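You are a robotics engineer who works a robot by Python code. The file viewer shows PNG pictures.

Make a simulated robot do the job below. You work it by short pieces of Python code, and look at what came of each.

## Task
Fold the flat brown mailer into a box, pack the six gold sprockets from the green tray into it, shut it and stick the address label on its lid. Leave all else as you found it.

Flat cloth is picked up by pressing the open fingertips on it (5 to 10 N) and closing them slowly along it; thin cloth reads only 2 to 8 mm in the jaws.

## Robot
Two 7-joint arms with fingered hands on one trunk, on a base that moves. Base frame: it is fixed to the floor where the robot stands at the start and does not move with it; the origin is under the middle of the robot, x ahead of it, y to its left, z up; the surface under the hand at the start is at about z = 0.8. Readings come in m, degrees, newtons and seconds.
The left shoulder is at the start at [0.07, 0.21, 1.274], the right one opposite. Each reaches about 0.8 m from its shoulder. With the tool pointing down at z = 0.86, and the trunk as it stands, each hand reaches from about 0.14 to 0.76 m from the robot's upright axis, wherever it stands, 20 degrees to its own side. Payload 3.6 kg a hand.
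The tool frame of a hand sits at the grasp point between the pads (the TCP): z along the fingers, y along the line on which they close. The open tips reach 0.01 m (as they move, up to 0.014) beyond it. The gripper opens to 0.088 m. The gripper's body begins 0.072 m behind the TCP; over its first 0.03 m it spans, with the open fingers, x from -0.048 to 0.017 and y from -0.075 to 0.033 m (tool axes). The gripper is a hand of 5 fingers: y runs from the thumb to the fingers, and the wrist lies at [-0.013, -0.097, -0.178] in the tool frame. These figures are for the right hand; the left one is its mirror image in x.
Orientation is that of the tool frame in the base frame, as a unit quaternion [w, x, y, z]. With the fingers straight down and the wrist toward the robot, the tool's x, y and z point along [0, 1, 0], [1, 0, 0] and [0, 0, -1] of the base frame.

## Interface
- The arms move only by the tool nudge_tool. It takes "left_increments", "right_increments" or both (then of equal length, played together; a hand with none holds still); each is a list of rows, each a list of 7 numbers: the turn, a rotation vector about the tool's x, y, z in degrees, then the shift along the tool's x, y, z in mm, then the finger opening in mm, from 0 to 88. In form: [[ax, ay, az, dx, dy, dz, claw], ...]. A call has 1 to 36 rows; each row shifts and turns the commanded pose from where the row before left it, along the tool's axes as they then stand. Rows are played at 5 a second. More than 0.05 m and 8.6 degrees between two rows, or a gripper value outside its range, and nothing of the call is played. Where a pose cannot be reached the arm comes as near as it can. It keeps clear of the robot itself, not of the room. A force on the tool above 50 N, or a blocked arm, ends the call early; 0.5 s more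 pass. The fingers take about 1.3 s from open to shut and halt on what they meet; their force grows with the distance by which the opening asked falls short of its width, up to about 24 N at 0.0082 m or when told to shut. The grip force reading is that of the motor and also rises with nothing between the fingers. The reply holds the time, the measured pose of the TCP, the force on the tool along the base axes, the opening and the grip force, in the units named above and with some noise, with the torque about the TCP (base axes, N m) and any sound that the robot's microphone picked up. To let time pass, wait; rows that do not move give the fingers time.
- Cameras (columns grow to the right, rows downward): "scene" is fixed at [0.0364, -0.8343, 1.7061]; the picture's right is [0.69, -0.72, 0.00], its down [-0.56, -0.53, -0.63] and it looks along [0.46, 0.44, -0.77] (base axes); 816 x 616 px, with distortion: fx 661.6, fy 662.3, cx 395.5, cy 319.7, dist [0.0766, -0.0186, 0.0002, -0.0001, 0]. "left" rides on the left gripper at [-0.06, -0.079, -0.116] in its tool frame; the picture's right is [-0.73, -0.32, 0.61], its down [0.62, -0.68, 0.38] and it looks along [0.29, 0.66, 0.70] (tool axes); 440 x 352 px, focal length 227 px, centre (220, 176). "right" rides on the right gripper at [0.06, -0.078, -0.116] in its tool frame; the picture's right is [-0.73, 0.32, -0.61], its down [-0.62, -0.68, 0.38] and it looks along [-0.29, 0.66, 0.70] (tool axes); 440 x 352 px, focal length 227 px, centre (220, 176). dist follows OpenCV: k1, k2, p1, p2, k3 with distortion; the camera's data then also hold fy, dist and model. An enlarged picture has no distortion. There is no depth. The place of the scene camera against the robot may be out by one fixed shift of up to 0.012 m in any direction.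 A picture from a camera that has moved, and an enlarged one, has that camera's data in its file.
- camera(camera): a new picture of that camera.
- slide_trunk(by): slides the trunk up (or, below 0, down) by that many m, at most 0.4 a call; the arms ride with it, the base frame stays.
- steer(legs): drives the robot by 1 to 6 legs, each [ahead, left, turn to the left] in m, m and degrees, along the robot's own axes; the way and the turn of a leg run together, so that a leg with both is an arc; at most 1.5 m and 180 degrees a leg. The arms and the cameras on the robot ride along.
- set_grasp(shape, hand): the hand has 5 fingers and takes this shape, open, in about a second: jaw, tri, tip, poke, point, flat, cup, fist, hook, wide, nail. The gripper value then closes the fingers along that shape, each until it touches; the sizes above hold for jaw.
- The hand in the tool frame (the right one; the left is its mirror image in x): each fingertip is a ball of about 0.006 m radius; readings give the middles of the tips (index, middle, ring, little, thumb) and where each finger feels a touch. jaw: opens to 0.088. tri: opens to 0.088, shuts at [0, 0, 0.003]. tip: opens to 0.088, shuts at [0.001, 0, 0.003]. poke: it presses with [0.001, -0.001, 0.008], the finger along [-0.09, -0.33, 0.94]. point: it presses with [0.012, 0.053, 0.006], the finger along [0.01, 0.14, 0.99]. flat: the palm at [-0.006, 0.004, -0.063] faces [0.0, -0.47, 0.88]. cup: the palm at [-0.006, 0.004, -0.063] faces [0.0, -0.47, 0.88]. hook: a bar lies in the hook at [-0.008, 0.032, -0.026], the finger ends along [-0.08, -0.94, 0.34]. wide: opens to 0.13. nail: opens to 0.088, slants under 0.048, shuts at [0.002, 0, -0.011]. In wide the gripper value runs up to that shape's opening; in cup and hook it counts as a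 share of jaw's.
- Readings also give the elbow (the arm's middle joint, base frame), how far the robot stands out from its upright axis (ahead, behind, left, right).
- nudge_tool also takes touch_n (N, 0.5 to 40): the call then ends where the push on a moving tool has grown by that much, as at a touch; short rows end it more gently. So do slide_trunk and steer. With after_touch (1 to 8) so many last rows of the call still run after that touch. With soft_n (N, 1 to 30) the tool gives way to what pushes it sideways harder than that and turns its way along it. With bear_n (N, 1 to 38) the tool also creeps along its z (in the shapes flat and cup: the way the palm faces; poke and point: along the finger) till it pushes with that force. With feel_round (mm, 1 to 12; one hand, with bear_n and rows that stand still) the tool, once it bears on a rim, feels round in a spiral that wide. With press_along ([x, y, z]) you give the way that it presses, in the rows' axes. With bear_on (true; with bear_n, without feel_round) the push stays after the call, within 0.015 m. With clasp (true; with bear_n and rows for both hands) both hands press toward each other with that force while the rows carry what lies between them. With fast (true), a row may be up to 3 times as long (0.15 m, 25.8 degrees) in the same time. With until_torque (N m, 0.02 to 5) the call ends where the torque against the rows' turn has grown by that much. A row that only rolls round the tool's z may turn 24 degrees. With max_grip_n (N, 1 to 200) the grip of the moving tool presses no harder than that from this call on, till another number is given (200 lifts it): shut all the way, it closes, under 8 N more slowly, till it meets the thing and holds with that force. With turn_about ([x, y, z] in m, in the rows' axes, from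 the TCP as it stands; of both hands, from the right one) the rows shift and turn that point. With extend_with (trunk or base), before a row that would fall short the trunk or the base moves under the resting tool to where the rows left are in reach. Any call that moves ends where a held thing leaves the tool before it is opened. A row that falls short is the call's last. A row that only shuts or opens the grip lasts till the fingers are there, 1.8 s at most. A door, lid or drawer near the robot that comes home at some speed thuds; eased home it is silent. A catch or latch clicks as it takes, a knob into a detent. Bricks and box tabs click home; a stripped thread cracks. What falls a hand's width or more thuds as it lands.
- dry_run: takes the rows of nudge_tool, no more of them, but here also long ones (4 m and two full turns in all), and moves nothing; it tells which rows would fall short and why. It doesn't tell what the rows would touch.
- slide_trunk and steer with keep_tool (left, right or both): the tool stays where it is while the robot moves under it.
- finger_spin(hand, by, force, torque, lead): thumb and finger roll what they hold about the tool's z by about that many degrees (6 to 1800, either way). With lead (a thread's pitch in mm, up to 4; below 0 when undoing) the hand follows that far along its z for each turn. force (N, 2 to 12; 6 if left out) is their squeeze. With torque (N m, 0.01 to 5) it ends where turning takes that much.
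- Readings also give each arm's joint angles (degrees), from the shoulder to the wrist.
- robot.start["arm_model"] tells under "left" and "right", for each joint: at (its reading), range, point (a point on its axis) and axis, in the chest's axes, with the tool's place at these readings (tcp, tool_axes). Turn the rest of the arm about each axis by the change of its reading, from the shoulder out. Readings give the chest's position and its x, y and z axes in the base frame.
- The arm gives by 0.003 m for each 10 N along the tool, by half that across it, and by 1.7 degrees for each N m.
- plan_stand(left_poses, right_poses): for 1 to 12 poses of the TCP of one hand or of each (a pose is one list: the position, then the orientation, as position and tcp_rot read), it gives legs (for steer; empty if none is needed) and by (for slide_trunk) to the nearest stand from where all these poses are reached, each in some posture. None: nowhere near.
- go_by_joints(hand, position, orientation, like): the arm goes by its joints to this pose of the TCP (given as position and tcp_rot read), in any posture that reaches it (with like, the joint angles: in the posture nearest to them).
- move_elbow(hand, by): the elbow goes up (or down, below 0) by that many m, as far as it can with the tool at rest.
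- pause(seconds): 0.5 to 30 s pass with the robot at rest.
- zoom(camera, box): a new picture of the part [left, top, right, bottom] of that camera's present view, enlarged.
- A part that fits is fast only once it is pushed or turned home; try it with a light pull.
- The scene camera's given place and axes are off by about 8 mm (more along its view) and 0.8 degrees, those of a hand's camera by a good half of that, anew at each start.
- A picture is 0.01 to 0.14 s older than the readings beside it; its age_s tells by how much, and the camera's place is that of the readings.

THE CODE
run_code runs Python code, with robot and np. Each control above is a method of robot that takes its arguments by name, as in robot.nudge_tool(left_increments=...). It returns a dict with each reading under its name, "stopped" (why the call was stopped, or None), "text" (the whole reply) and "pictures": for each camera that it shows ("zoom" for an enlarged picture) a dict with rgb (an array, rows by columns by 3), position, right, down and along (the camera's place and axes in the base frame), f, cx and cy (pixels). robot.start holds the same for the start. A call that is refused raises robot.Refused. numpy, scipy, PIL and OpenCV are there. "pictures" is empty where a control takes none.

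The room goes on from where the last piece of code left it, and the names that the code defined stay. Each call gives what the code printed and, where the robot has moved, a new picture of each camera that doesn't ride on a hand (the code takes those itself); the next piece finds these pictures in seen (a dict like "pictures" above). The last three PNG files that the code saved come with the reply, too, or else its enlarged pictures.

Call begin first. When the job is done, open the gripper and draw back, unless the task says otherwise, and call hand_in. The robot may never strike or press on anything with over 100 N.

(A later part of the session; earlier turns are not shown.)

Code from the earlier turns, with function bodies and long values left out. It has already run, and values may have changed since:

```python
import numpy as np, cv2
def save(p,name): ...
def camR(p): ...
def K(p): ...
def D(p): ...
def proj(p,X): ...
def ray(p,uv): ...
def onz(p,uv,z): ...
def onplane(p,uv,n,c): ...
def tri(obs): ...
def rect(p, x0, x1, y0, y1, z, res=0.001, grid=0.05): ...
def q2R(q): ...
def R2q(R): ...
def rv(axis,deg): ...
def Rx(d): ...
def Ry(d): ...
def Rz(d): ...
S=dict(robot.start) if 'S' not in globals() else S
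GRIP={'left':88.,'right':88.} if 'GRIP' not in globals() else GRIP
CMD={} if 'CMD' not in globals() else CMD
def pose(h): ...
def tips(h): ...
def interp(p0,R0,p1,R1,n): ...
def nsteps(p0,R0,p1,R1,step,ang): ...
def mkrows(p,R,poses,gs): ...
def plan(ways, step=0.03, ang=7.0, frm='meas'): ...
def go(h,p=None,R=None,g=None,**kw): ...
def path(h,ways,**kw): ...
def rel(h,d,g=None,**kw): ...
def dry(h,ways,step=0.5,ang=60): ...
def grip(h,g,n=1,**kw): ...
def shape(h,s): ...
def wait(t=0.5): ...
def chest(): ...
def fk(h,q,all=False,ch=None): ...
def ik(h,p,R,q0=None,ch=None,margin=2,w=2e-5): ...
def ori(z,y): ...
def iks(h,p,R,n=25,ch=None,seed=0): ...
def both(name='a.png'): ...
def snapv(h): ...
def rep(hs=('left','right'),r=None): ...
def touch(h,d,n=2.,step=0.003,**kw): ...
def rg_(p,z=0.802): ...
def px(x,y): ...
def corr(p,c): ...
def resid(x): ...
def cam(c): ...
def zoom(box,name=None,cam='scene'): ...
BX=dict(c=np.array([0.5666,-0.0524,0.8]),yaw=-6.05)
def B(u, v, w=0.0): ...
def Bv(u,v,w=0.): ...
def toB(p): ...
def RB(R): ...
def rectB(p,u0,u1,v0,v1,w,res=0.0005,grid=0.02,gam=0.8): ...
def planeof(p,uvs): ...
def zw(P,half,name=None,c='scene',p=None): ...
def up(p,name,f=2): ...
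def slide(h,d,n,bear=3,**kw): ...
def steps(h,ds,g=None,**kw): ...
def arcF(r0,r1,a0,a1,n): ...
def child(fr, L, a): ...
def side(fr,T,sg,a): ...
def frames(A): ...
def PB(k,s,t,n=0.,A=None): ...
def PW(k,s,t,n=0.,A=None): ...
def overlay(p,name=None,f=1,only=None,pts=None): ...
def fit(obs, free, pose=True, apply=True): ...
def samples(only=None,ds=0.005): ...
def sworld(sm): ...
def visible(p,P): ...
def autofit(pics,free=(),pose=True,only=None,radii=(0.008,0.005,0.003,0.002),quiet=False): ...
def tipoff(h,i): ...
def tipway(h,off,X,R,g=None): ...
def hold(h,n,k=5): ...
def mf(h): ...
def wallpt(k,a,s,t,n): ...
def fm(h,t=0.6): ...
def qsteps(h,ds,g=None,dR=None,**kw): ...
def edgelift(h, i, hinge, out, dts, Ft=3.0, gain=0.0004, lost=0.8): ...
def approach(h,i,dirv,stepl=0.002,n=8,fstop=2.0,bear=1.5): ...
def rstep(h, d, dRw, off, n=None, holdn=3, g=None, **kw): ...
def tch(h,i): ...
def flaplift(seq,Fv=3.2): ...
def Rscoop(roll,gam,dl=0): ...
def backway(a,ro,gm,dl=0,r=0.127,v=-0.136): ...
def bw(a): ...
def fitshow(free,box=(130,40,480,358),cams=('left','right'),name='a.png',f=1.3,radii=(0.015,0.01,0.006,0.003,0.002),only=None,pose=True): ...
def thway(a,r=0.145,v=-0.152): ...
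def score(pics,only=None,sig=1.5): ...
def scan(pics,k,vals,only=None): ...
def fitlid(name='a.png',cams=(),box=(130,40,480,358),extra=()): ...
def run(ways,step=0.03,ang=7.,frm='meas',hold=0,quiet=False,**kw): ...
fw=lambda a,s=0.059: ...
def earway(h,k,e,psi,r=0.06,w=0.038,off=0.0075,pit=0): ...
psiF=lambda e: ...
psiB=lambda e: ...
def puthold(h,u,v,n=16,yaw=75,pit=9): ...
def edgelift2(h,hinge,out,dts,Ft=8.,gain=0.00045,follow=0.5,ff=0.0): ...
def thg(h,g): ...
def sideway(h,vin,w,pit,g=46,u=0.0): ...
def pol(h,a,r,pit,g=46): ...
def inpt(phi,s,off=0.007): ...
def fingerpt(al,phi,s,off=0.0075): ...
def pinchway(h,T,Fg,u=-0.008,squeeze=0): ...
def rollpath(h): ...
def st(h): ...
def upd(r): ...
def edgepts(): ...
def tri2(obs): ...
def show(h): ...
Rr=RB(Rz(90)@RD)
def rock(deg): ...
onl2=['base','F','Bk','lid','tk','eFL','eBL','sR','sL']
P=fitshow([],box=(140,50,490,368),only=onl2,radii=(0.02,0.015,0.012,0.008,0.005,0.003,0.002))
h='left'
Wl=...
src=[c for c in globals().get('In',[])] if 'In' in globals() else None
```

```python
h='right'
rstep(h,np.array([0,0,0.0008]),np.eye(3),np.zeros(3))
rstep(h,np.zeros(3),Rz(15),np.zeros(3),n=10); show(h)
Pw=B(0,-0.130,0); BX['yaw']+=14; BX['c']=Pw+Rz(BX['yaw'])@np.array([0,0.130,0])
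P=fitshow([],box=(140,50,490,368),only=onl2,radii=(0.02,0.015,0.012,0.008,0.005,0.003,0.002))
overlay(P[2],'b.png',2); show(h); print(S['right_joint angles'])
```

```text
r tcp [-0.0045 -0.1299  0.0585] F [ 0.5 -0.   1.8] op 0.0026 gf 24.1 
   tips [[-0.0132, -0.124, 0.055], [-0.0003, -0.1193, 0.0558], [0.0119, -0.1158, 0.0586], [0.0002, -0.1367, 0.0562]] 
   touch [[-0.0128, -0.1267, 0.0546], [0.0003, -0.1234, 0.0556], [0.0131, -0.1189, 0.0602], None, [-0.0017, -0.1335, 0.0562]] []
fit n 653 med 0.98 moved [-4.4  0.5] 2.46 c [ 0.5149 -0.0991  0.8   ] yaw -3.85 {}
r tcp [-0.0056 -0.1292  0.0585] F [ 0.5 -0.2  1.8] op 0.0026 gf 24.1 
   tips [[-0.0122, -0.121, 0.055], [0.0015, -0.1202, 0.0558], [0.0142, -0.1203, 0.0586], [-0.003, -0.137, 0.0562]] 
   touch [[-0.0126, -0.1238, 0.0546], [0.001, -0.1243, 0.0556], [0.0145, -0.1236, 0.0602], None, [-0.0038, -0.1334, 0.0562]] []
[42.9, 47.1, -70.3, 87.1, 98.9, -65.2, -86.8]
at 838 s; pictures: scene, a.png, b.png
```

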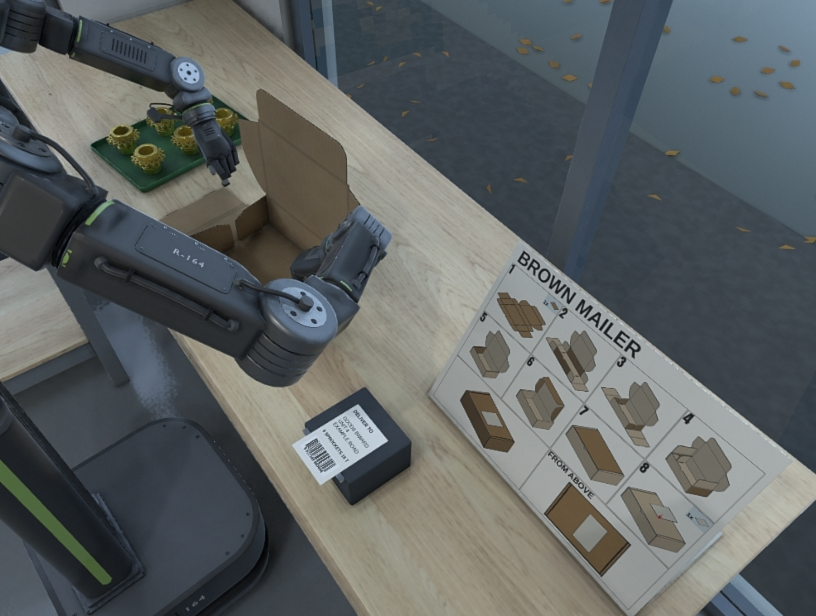

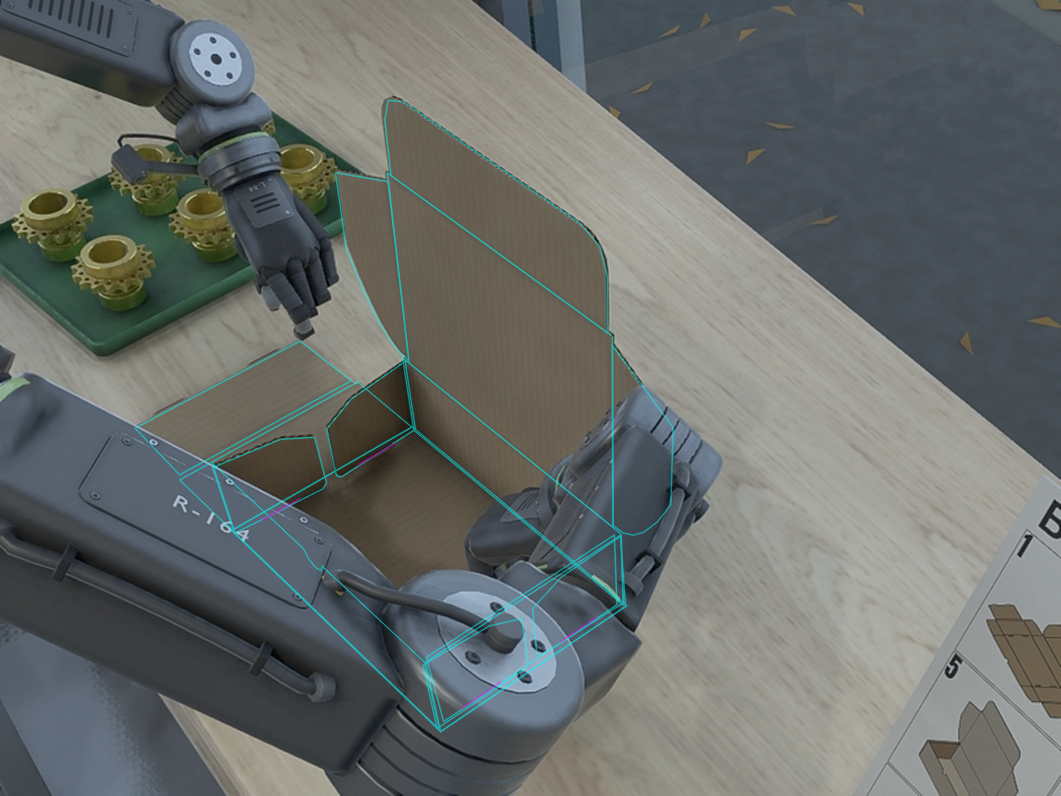

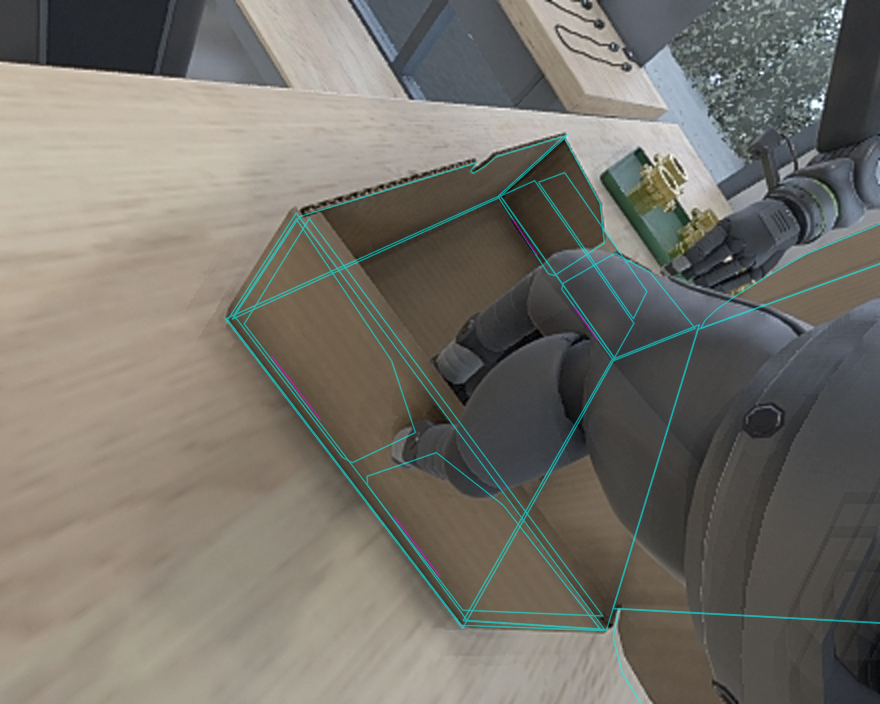

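```python
h='left'
path(h,[sideway(h,-0.172,0.04,12),sideway(h,-0.170,0.011,12)],quiet=True,hold=1); show(h); print(S['left_joint angles'])
h='right'
rstep(h,np.array([0,0,-0.004]),np.eye(3),np.zeros(3)); show(h)
rock(2); rock(2)
up(cam('left'),'a.png'); zw(B(0,0.2,0.02),70,'b.png')
```

```text
l tcp [0.0006 0.2695 0.0093] F [ 0.3 -0.2 -0.2] op 0.0455 gf 0.2 
   tips [[-0.0007, 0.2434, 0.0252], [0.0079, 0.2812, 0.0473], [0.0214, 0.2854, 0.0548], [-0.0003, 0.3016, 0.0139]] 
   touch None []
[42.0, 56.0, -86.3, 80.2, 135.9, -41.4, -106.9]
r tcp [-0.0042 -0.1289  0.0581] F [2.  0.3 8.2] op 0.0026 gf 24.1 
   tips [[-0.0121, -0.1222, 0.055], [0.0029, -0.12, 0.0554], [0.0165, -0.1178, 0.0608], [-0.0004, -0.1377, 0.0561]] 
   touch [[-0.012, -0.1251, 0.0547], [0.002, -0.1246, 0.055], [0.0176, -0.1241, 0.0599], None, [-0.001, -0.1347, 0.056]] []
r tcp [-0.0045 -0.1299  0.0583] F [1.4 2.  8.7] op 0.0032 gf 24.0 
   tips [[-0.0127, -0.1226, 0.0549], [0.0026, -0.1209, 0.0559], [0.0162, -0.1189, 0.0614], [-0.0007, -0.1387, 0.0561]] 
   touch [[-0.0126, -0.125, 0.0553], [0.002, -0.1248, 0.0556], [0.0159, -0.1236, 0.0598], None, [-0.0022, -0.1341, 0.0562]] []
r tcp [-0.0045 -0.131   0.0572] F [1.7 2.3 8.3] op 0.0031 gf 23.9 
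   tips [[-0.0128, -0.1235, 0.054], [0.0019, -0.121, 0.0545], [0.0165, -0.1197, 0.0591], [-0.0019, -0.1383, 0.0541]] 
   touch [[-0.0125, -0.1261, 0.0549], [0.0022, -0.1259, 0.0553], [0.0165, -0.1249, 0.0596], None, [-0.0026, -0.135, 0.0543]] []
at 844 s; pictures: scene, a.png, b.png
```

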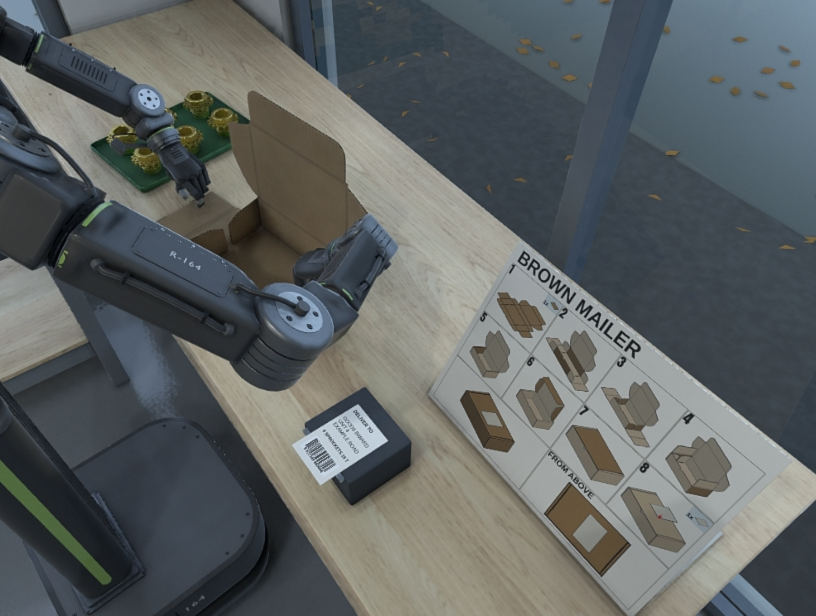

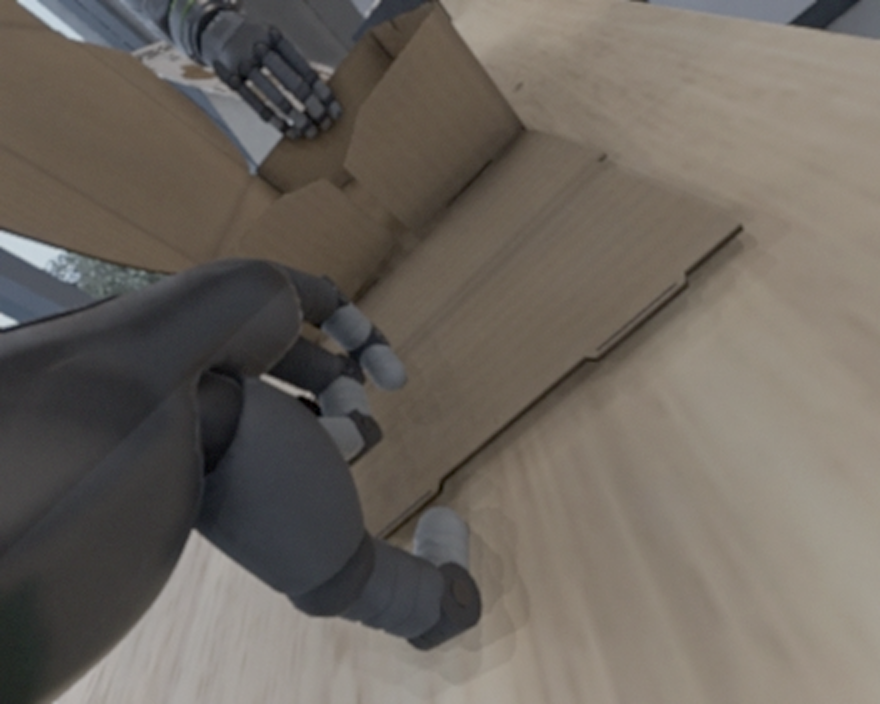

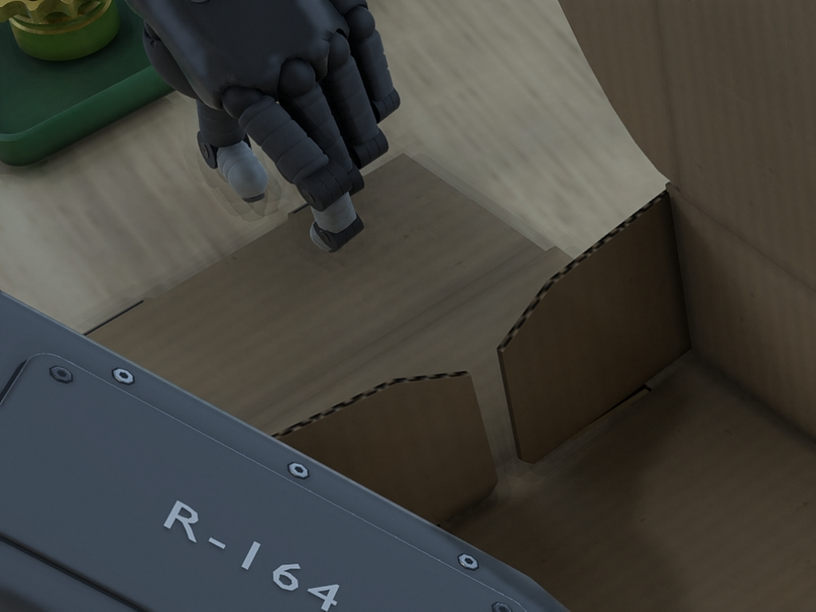

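```python
P=fitshow([],box=(140,50,490,368),only=onl2,radii=(0.02,0.015,0.012,0.008,0.005,0.003,0.002),name=None)
h='left'
path(h,[sideway(h,-0.172,0.014,18)],quiet=True,hold=1); show(h); print(S['left_joint angles'])
h='right'
rock(2); rock(2)
pl=cam('left'); overlay(pl,'a.png',2); z2=zw(B(0,0.2,0.02),70); overlay(z2,'b.png',1.2)
```

```text
fit n 545 med 0.91 moved [-7.3 -1.3] 4.07 c [ 0.5076 -0.0999  0.8   ] yaw 0.22 {}
l tcp [0.0011 0.2721 0.014 ] F [-0.1  0.4  0.2] op 0.0455 gf 0.0 
   tips [[-0.0001, 0.2477, 0.0324], [0.0085, 0.2875, 0.0507], [0.022, 0.2925, 0.0577], [0.0001, 0.3045, 0.0154]] 
   touch None []
[33.9, 60.0, -80.6, 85.0, 143.5, -38.8, -113.4]
r tcp [-0.0067 -0.133   0.0577] F [0.4 2.4 8.1] op 0.0031 gf 23.6 
   tips [[-0.0142, -0.1253, 0.0538], [0.0004, -0.1234, 0.0554], [0.015, -0.1233, 0.06], [-0.0045, -0.1404, 0.0543]] 
   touch [[-0.0144, -0.1274, 0.0545], [0.0001, -0.1278, 0.0555], [0.0147, -0.1283, 0.0601], None, [-0.0049, -0.1375, 0.055]] []
r tcp [-0.0061 -0.1337  0.0573] F [1.1 1.8 8.2] op 0.0031 gf 23.1 
   tips [[-0.0135, -0.1258, 0.0536], [0.001, -0.1241, 0.0553], [0.0156, -0.1249, 0.0606], [-0.004, -0.141, 0.0536]] 
   touch [[-0.0135, -0.129, 0.0549], [0.0012, -0.1288, 0.0551], [0.0155, -0.1288, 0.0596], None, [-0.0033, -0.138, 0.0545]] []
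at 847 s; pictures: scene, a.png, b.png
```

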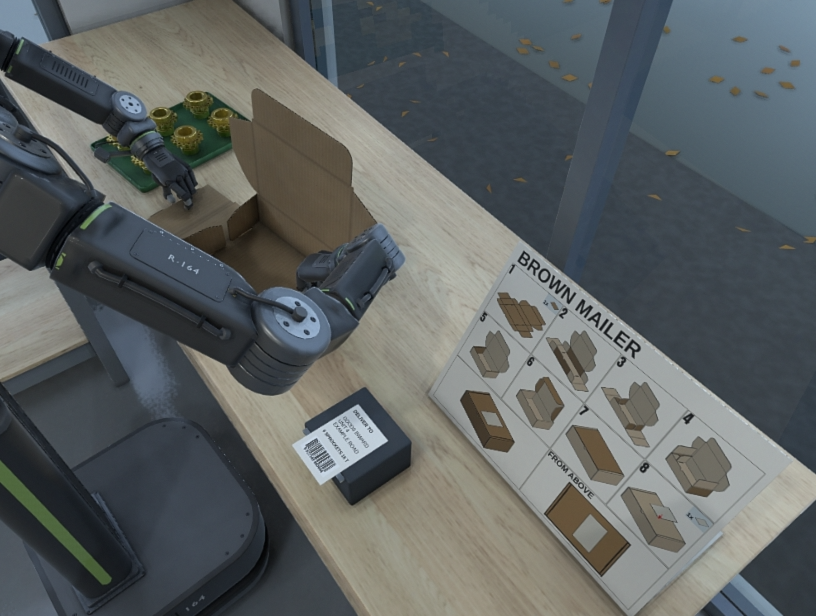

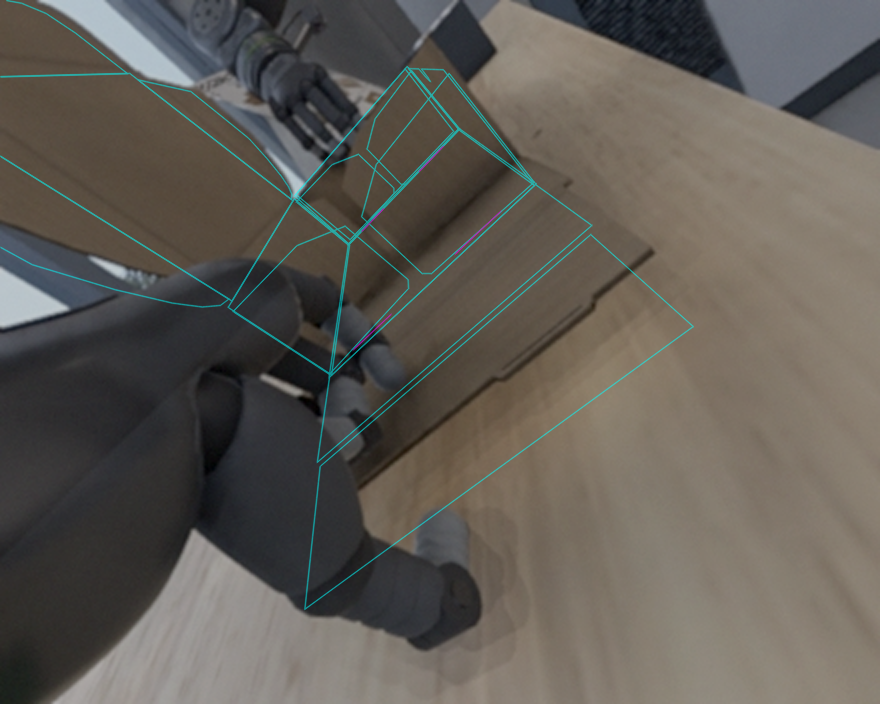

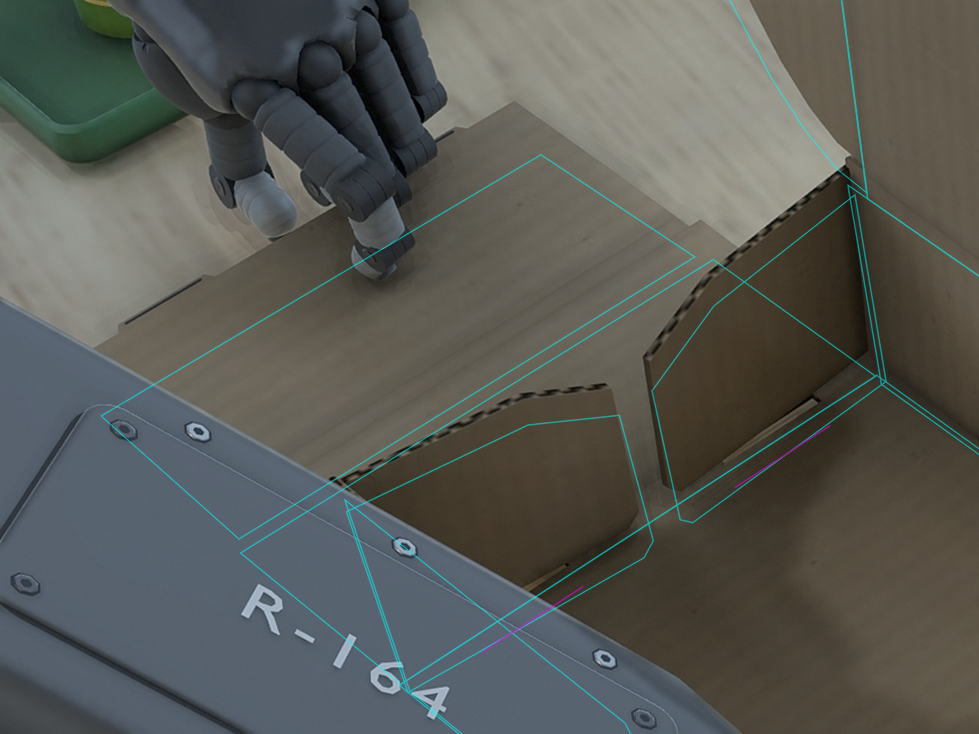

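```python
h='left'
path(h,[sideway(h,-0.166,0.008,18)],quiet=True,hold=1); show(h)
path(h,[sideway(h,-0.137,0.008,18)],quiet=True,hold=2,step=0.008); show(h)
up(cam('left'),'a.png')
h='right'
rock(-3); rock(-3); show('left')
up(cam('left'),'b.png')
```

```text
l tcp [-0.      0.2666  0.0061] F [ 0.  -0.1 -0. ] op 0.0455 gf 0.1 
   tips [[-0.0012, 0.2422, 0.0245], [0.0074, 0.2821, 0.0427], [0.0209, 0.2871, 0.0497], [-0.001, 0.299, 0.0075]] 
   touch None []
l tcp [0.0013 0.2369 0.0073] F [ 0.2  0.  -0.2] op 0.0455 gf 0.1 
   tips [[0.0001, 0.2125, 0.0257], [0.0087, 0.2523, 0.044], [0.0222, 0.2573, 0.051], [0.0003, 0.2693, 0.0087]] 
   touch None []
r tcp [-0.0072 -0.1312  0.0565] F [0.3 0.3 8.9] op 0.0031 gf 23.8 
   tips [[-0.0154, -0.1236, 0.0543], [-0.0001, -0.1217, 0.054], [0.0153, -0.1224, 0.0595], [-0.0049, -0.1395, 0.0537]] 
   touch [[-0.0143, -0.127, 0.0543], [-0.0011, -0.1263, 0.0542], [0.0153, -0.1264, 0.0595], None, [-0.0055, -0.1361, 0.0536]] []
r tcp [-0.0076 -0.129   0.0569] F [-0.  -1.7  9.2] op 0.0031 gf 24.1 
   tips [[-0.0146, -0.1224, 0.0535], [0.0, -0.1205, 0.0542], [0.0146, -0.1204, 0.0595], [-0.0053, -0.1375, 0.0546]] 
   touch [[-0.0137, -0.125, 0.0538], [-0.0005, -0.1251, 0.0537], [0.0147, -0.1243, 0.06], None, [-0.0058, -0.1345, 0.0542]] []
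l tcp [0.0011 0.2364 0.0073] F [-0.   0.3 -0.2] op 0.0457 gf 0.0 
   tips [[-0.0001, 0.212, 0.0257], [0.0085, 0.2518, 0.044], [0.022, 0.2568, 0.051], [0.0001, 0.2688, 0.0087]] 
   touch [None, None, None, None, [0.001, 0.267, 0.0155]] []
at 851 s; pictures: scene, a.png, b.png
```

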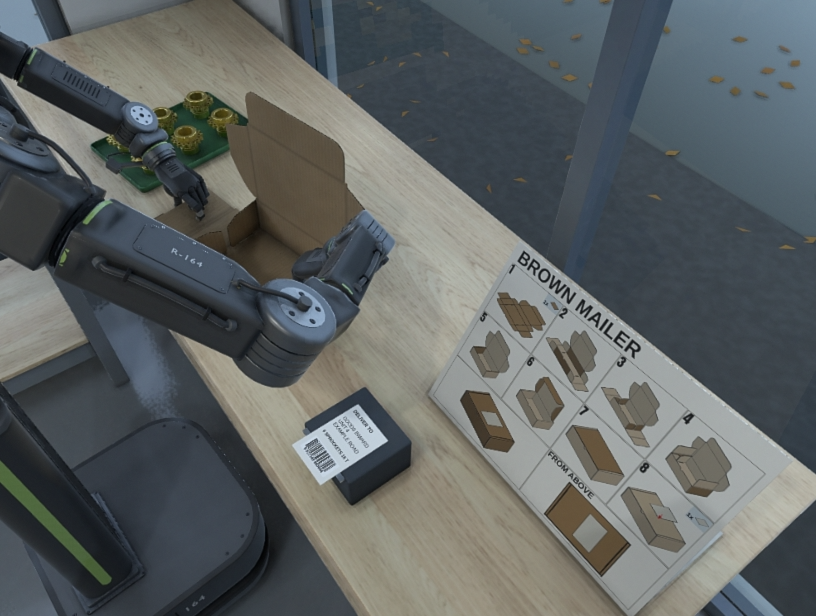

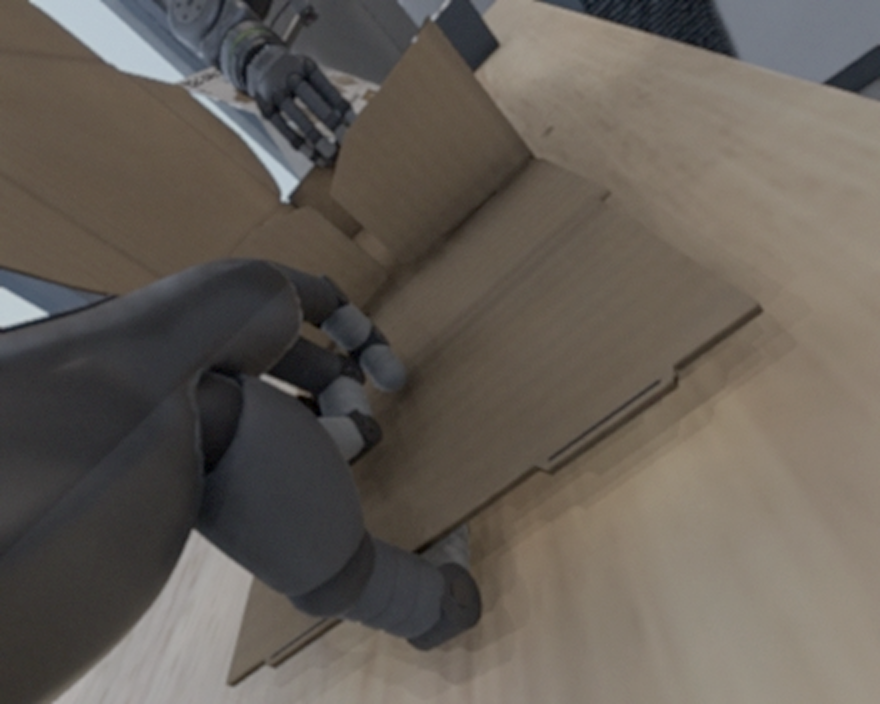

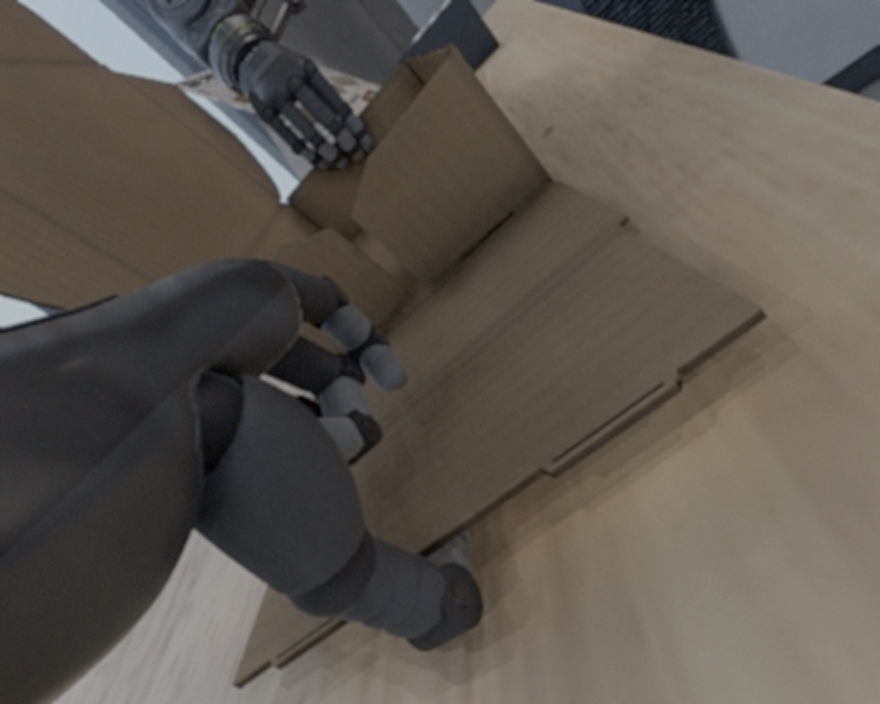

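```python
h='left'
P=fitshow([],box=(140,50,490,368),only=['base','F','Bk','lid','tk','eFL','eBL','sR'],radii=(0.008,0.005,0.003,0.002),name=None)
for a,pit in [(8,16),(16,13),(26,12),(38,12),(50,12)]:
    path(h,[pol(h,a,0.132,pit)],quiet=True,hold=2,step=0.008); show(h); print('     R',mf('right').round(1))
up(cam('left'),'a.png'); up(cam('right'),'b.png')
```

```text
fit n 527 med 0.72 moved [-2.6 -1.4] 0.82 c [ 0.505  -0.1014  0.8   ] yaw 1.04 {}
l tcp [0.0011 0.2328 0.0173] F [1.  3.8 0.2] op 0.0468 gf 0.2 
   tips [[-0.0, 0.2079, 0.035], [0.0085, 0.2472, 0.0543], [0.022, 0.252, 0.0615], [0.0008, 0.2656, 0.0195]] 
   touch [None, None, None, None, [0.0043, 0.2769, 0.0293]] []
     R [-0.5 -3.6  8.8]
l tcp [0.0003 0.2265 0.0332] F [0.4 3.5 1. ] op 0.045 gf 0.0 
   tips [[-0.0008, 0.2006, 0.0495], [0.0076, 0.2389, 0.071], [0.0211, 0.2433, 0.0784], [-0.0004, 0.257, 0.0379]] 
   touch [None, None, None, None, [0.0031, 0.2687, 0.0511]] []
     R [-0.6 -3.4  8.8]
l tcp [0.     0.2187 0.0533] F [-0.4  1.7 -0.6] op 0.0456 gf 0.0 
   tips [[-0.0011, 0.1925, 0.069], [0.0072, 0.2302, 0.0914], [0.0207, 0.2345, 0.0989], [0.0002, 0.2501, 0.0585]] 
   touch [None, None, None, None, [0.0002, 0.2457, 0.063]] []
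     R [-0.7 -2.7  8.7]
l tcp [0.0004 0.205  0.0785] F [-0.1  1.4 -0.4] op 0.0461 gf 0.0 
   tips [[-0.001, 0.1787, 0.0942], [0.0077, 0.2163, 0.1166], [0.0212, 0.2205, 0.1241], [0.0008, 0.2364, 0.0837]] 
   touch [None, None, None, None, [0.0007, 0.2325, 0.0869]] []
     R [-0.4 -3.6  8.5]
l tcp [0.0015 0.1862 0.0969] F [-0.3  0.8 -0.5] op 0.0449 gf 0.0 
   tips [[0.0003, 0.16, 0.1128], [0.0091, 0.1978, 0.1349], [0.0226, 0.2021, 0.1423], [0.0014, 0.2172, 0.1012]] 
   touch [None, None, None, None, [0.0013, 0.2129, 0.1042]] []
     R [-0.4 -2.7  8.8]
at 857 s; pictures: scene, a.png, b.png
```

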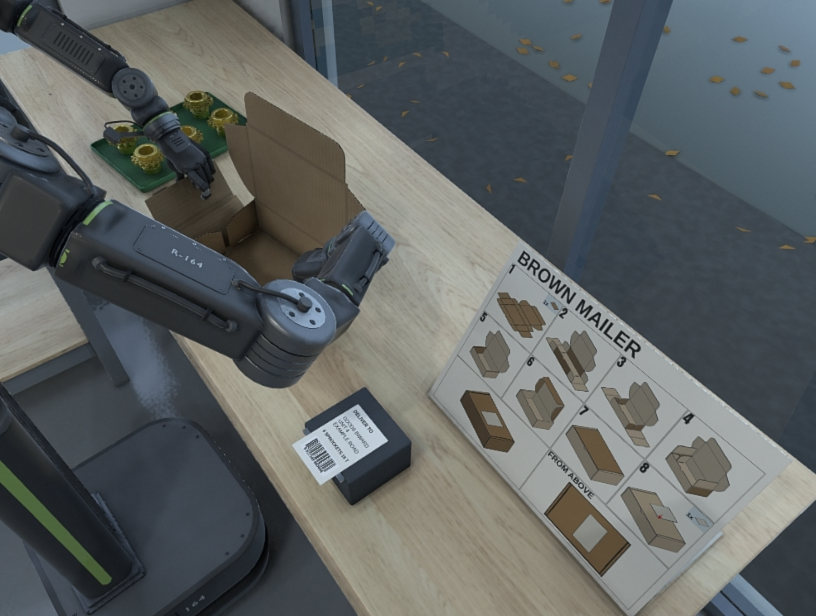

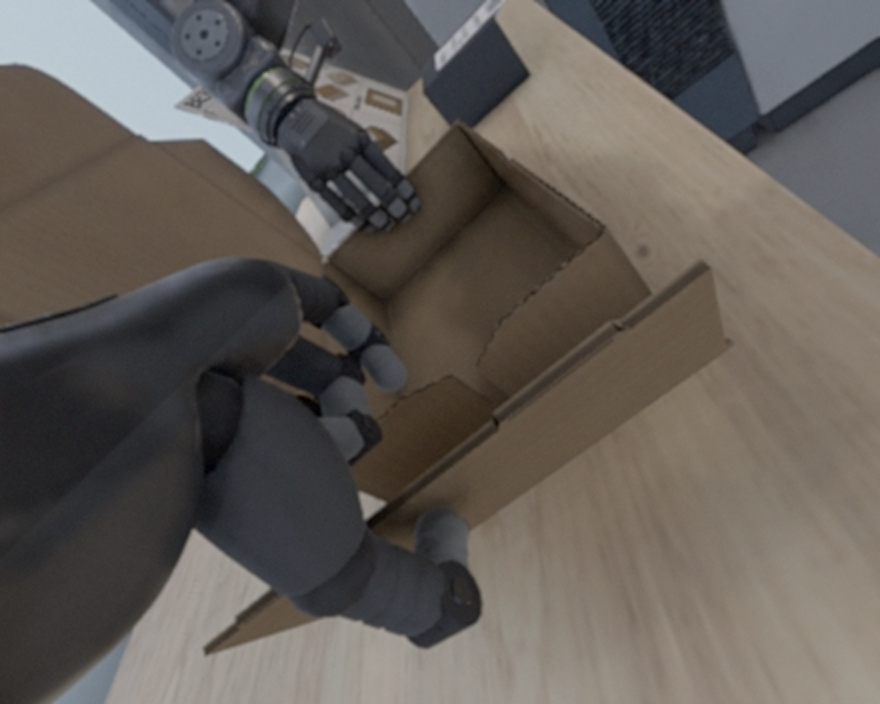

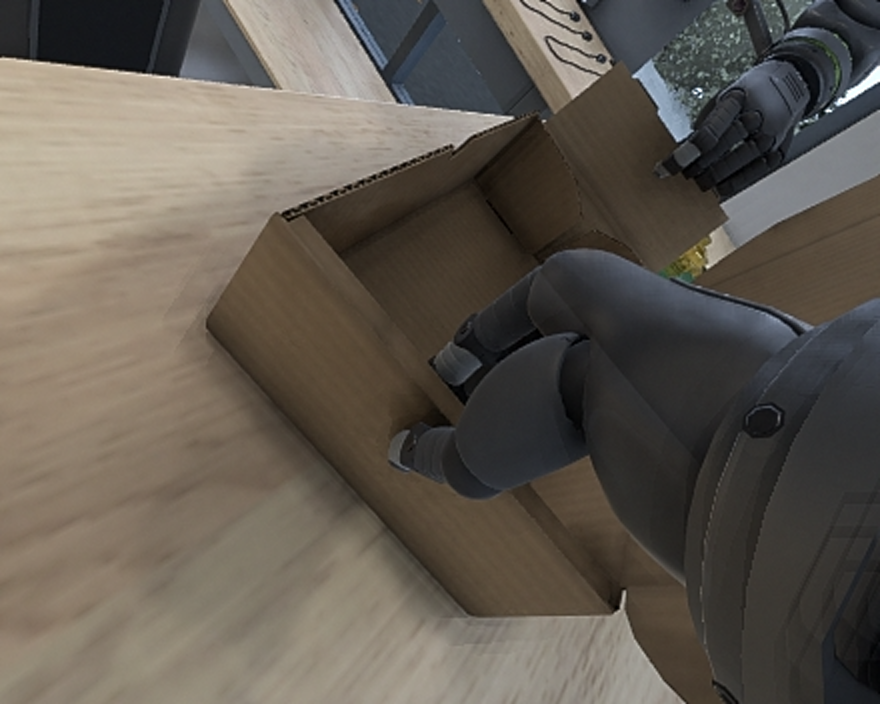

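```python
h='left'
for a,pit in [(60,12),(70,12),(80,12),(88,12),(94,12)]:
    path(h,[pol(h,a,0.131,pit)],quiet=True,hold=2,step=0.008); show(h); print('     R',mf('right').round(1))
    if np.linalg.norm(mf(h))>5: break
print(S['left_joint angles'])
up(cam('left'),'a.png'); up(cam('right'),'b.png'); zw(B(0.03,0.13,0.08),70,'c.png')
```

```text
l tcp [-0.0001  0.1656  0.1091] F [ 0.6  0.9 -0.7] op 0.046 gf 0.0 
   tips [[-0.0013, 0.1394, 0.1249], [0.0072, 0.1772, 0.1472], [0.0206, 0.1814, 0.1547], [-0.0001, 0.1978, 0.1138]] 
   touch [None, None, None, None, [-0.0002, 0.1923, 0.1147]] []
     R [-0.9 -1.8  8.5]
l tcp [0.     0.1466 0.1204] F [-0.2  0.8 -0.2] op 0.0448 gf 0.1 
   tips [[-0.0013, 0.1204, 0.1362], [0.0075, 0.1581, 0.1584], [0.0211, 0.1622, 0.1659], [-0.0012, 0.177, 0.1255]] 
   touch [None, None, None, None, [0.0004, 0.1726, 0.1259]] []
     R [-0.4 -2.5  9.1]
l tcp [0.0013 0.1222 0.1251] F [-0.2  1.  -0.5] op 0.0454 gf 0.0 
   tips [[0.0002, 0.096, 0.1409], [0.0087, 0.1337, 0.1631], [0.0222, 0.138, 0.1706], [0.0013, 0.1532, 0.1296]] 
   touch [None, None, None, None, [0.0001, 0.1477, 0.1302]] []
     R [-0.8 -1.6  8.7]
l tcp [-0.0003  0.106   0.1279] F [ 0.1  0.8 -0.1] op 0.0454 gf 0.0 
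   tips [[-0.0014, 0.0798, 0.1437], [0.0072, 0.1175, 0.1659], [0.0207, 0.1218, 0.1733], [-0.0003, 0.137, 0.1324]] 
   touch [None, None, None, None, [0.0004, 0.1317, 0.1275]] []
     R [ 0.3 -1.7  8.5]
l tcp [0.0009 0.0924 0.126 ] F [-0.3  0.9  0.2] op 0.0458 gf 0.0 
   tips [[-0.0005, 0.0663, 0.1419], [0.0083, 0.1041, 0.164], [0.0218, 0.1083, 0.1715], [0.0006, 0.1233, 0.131]] 
   touch [None, None, None, None, [0.0042, 0.1192, 0.1251]] []
     R [ 0.3 -0.1  8.5]
[73.4, 45.8, -113.1, 111.4, 86.8, -15.2, -27.4]
at 863 s; pictures: scene, a.png, b.png, c.png
```

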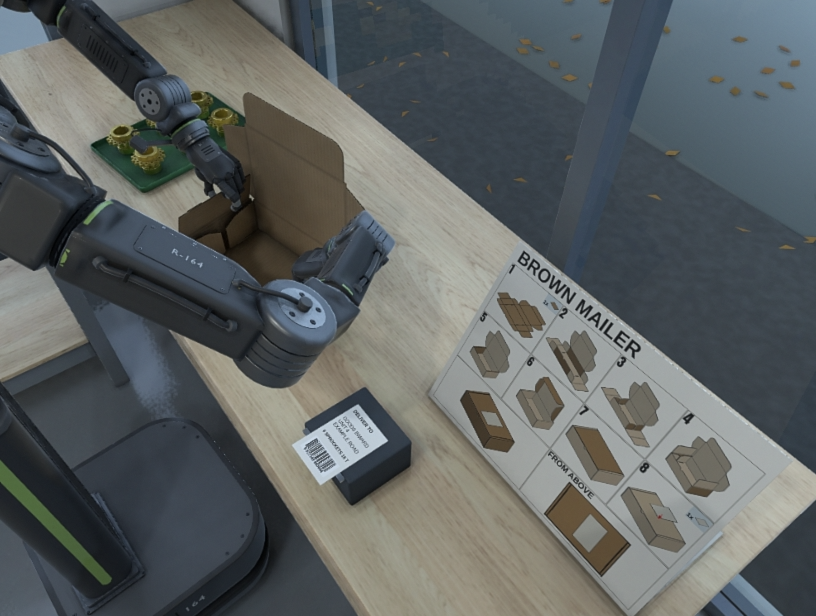

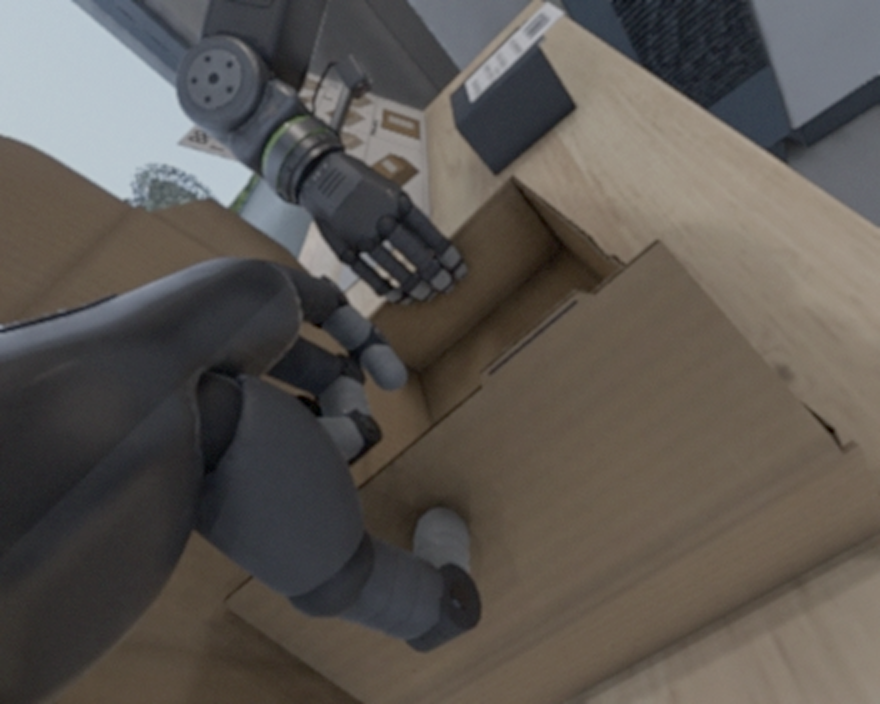

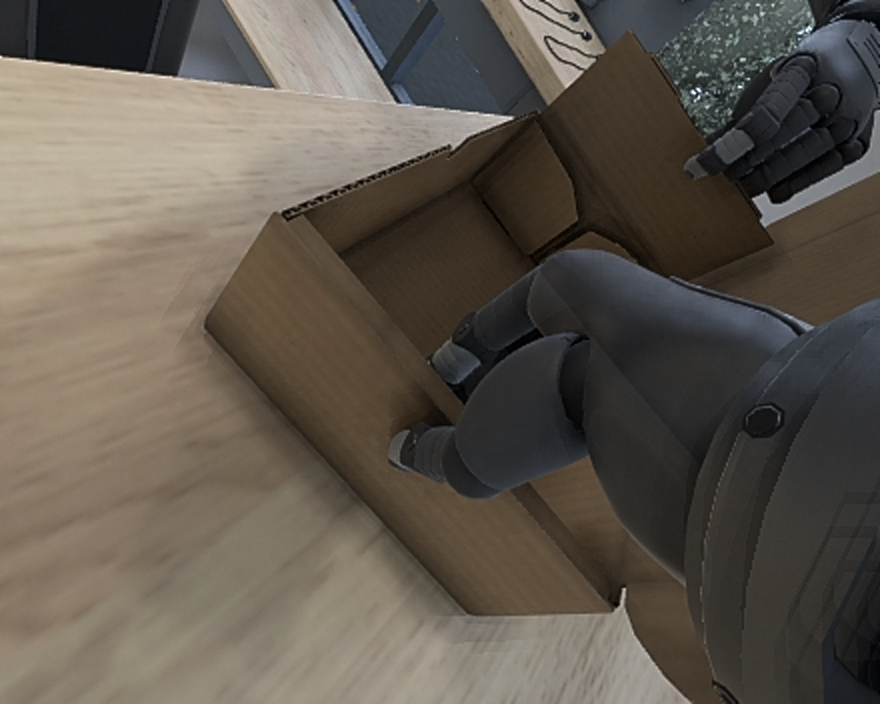

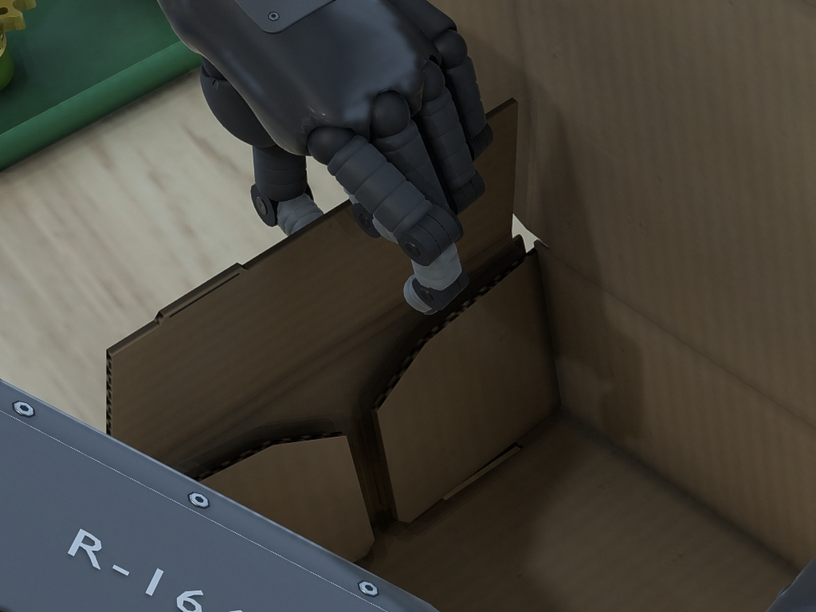

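```python
h='left'
for phi in [15,30,45,60,75,90,100,108]:
    path(h,[sideway(h,*inpt(phi,0.054),12)],quiet=True,hold=1,step=0.008)
    print(phi,toB(tips(h)[4]).round(4),mf(h).round(1),tch(h,4),'R',mf('right').round(1))
    if np.linalg.norm(mf(h))>7: break
print(S['left_joint angles'])
up(cam('left'),'a.png'); up(cam('right'),'b.png'); zw(B(0.03,0.11,0.08),70,'c.png')
```

```text
15 [0.0002 0.1244 0.1355] [-0.3  0.9  0.2] [0.0016, -0.0267, -0.0038] R [ 0.3 -0.1  8.5]
30 [-0.0007  0.1097  0.1316] [-0.3  0.9  0.2] [0.0021, -0.0256, -0.0036] R [ 0.3 -0.1  8.5]
45 [0.0011 0.0977 0.1239] [-0.3  0.9  0.2] [0.002, -0.026, -0.0042] R [ 0.3 -0.1  8.5]
60 [0.0001 0.0871 0.1131] [-0.3  0.9  0.2] [0.0027, -0.0274, -0.0046] R [ 0.3 -0.1  8.5]
75 [0.0006 0.0771 0.1024] [-0.3  0.9  0.2] [0.0021, -0.025, -0.004] R [ 0.3 -0.1  8.5]
90 [0.0001 0.0741 0.0849] [-0.3  0.9  0.2] [0.0035, -0.032, -0.0047] R [ 0.3 -0.1  8.5]
100 [0.0013 0.0748 0.0785] [-0.3  0.9  0.2] [0.0039, -0.0332, -0.0047] R [ 0.3 -0.1  8.5]
108 [0.0001 0.0763 0.0683] [-0.3  0.9  0.2] [0.0012, -0.051, -0.0127] R [ 0.3 -0.1  8.5]
[67.2, 33.0, -114.8, 98.5, 76.6, -9.8, -17.6]
at 870 s; pictures: scene, a.png, b.png, c.png
```

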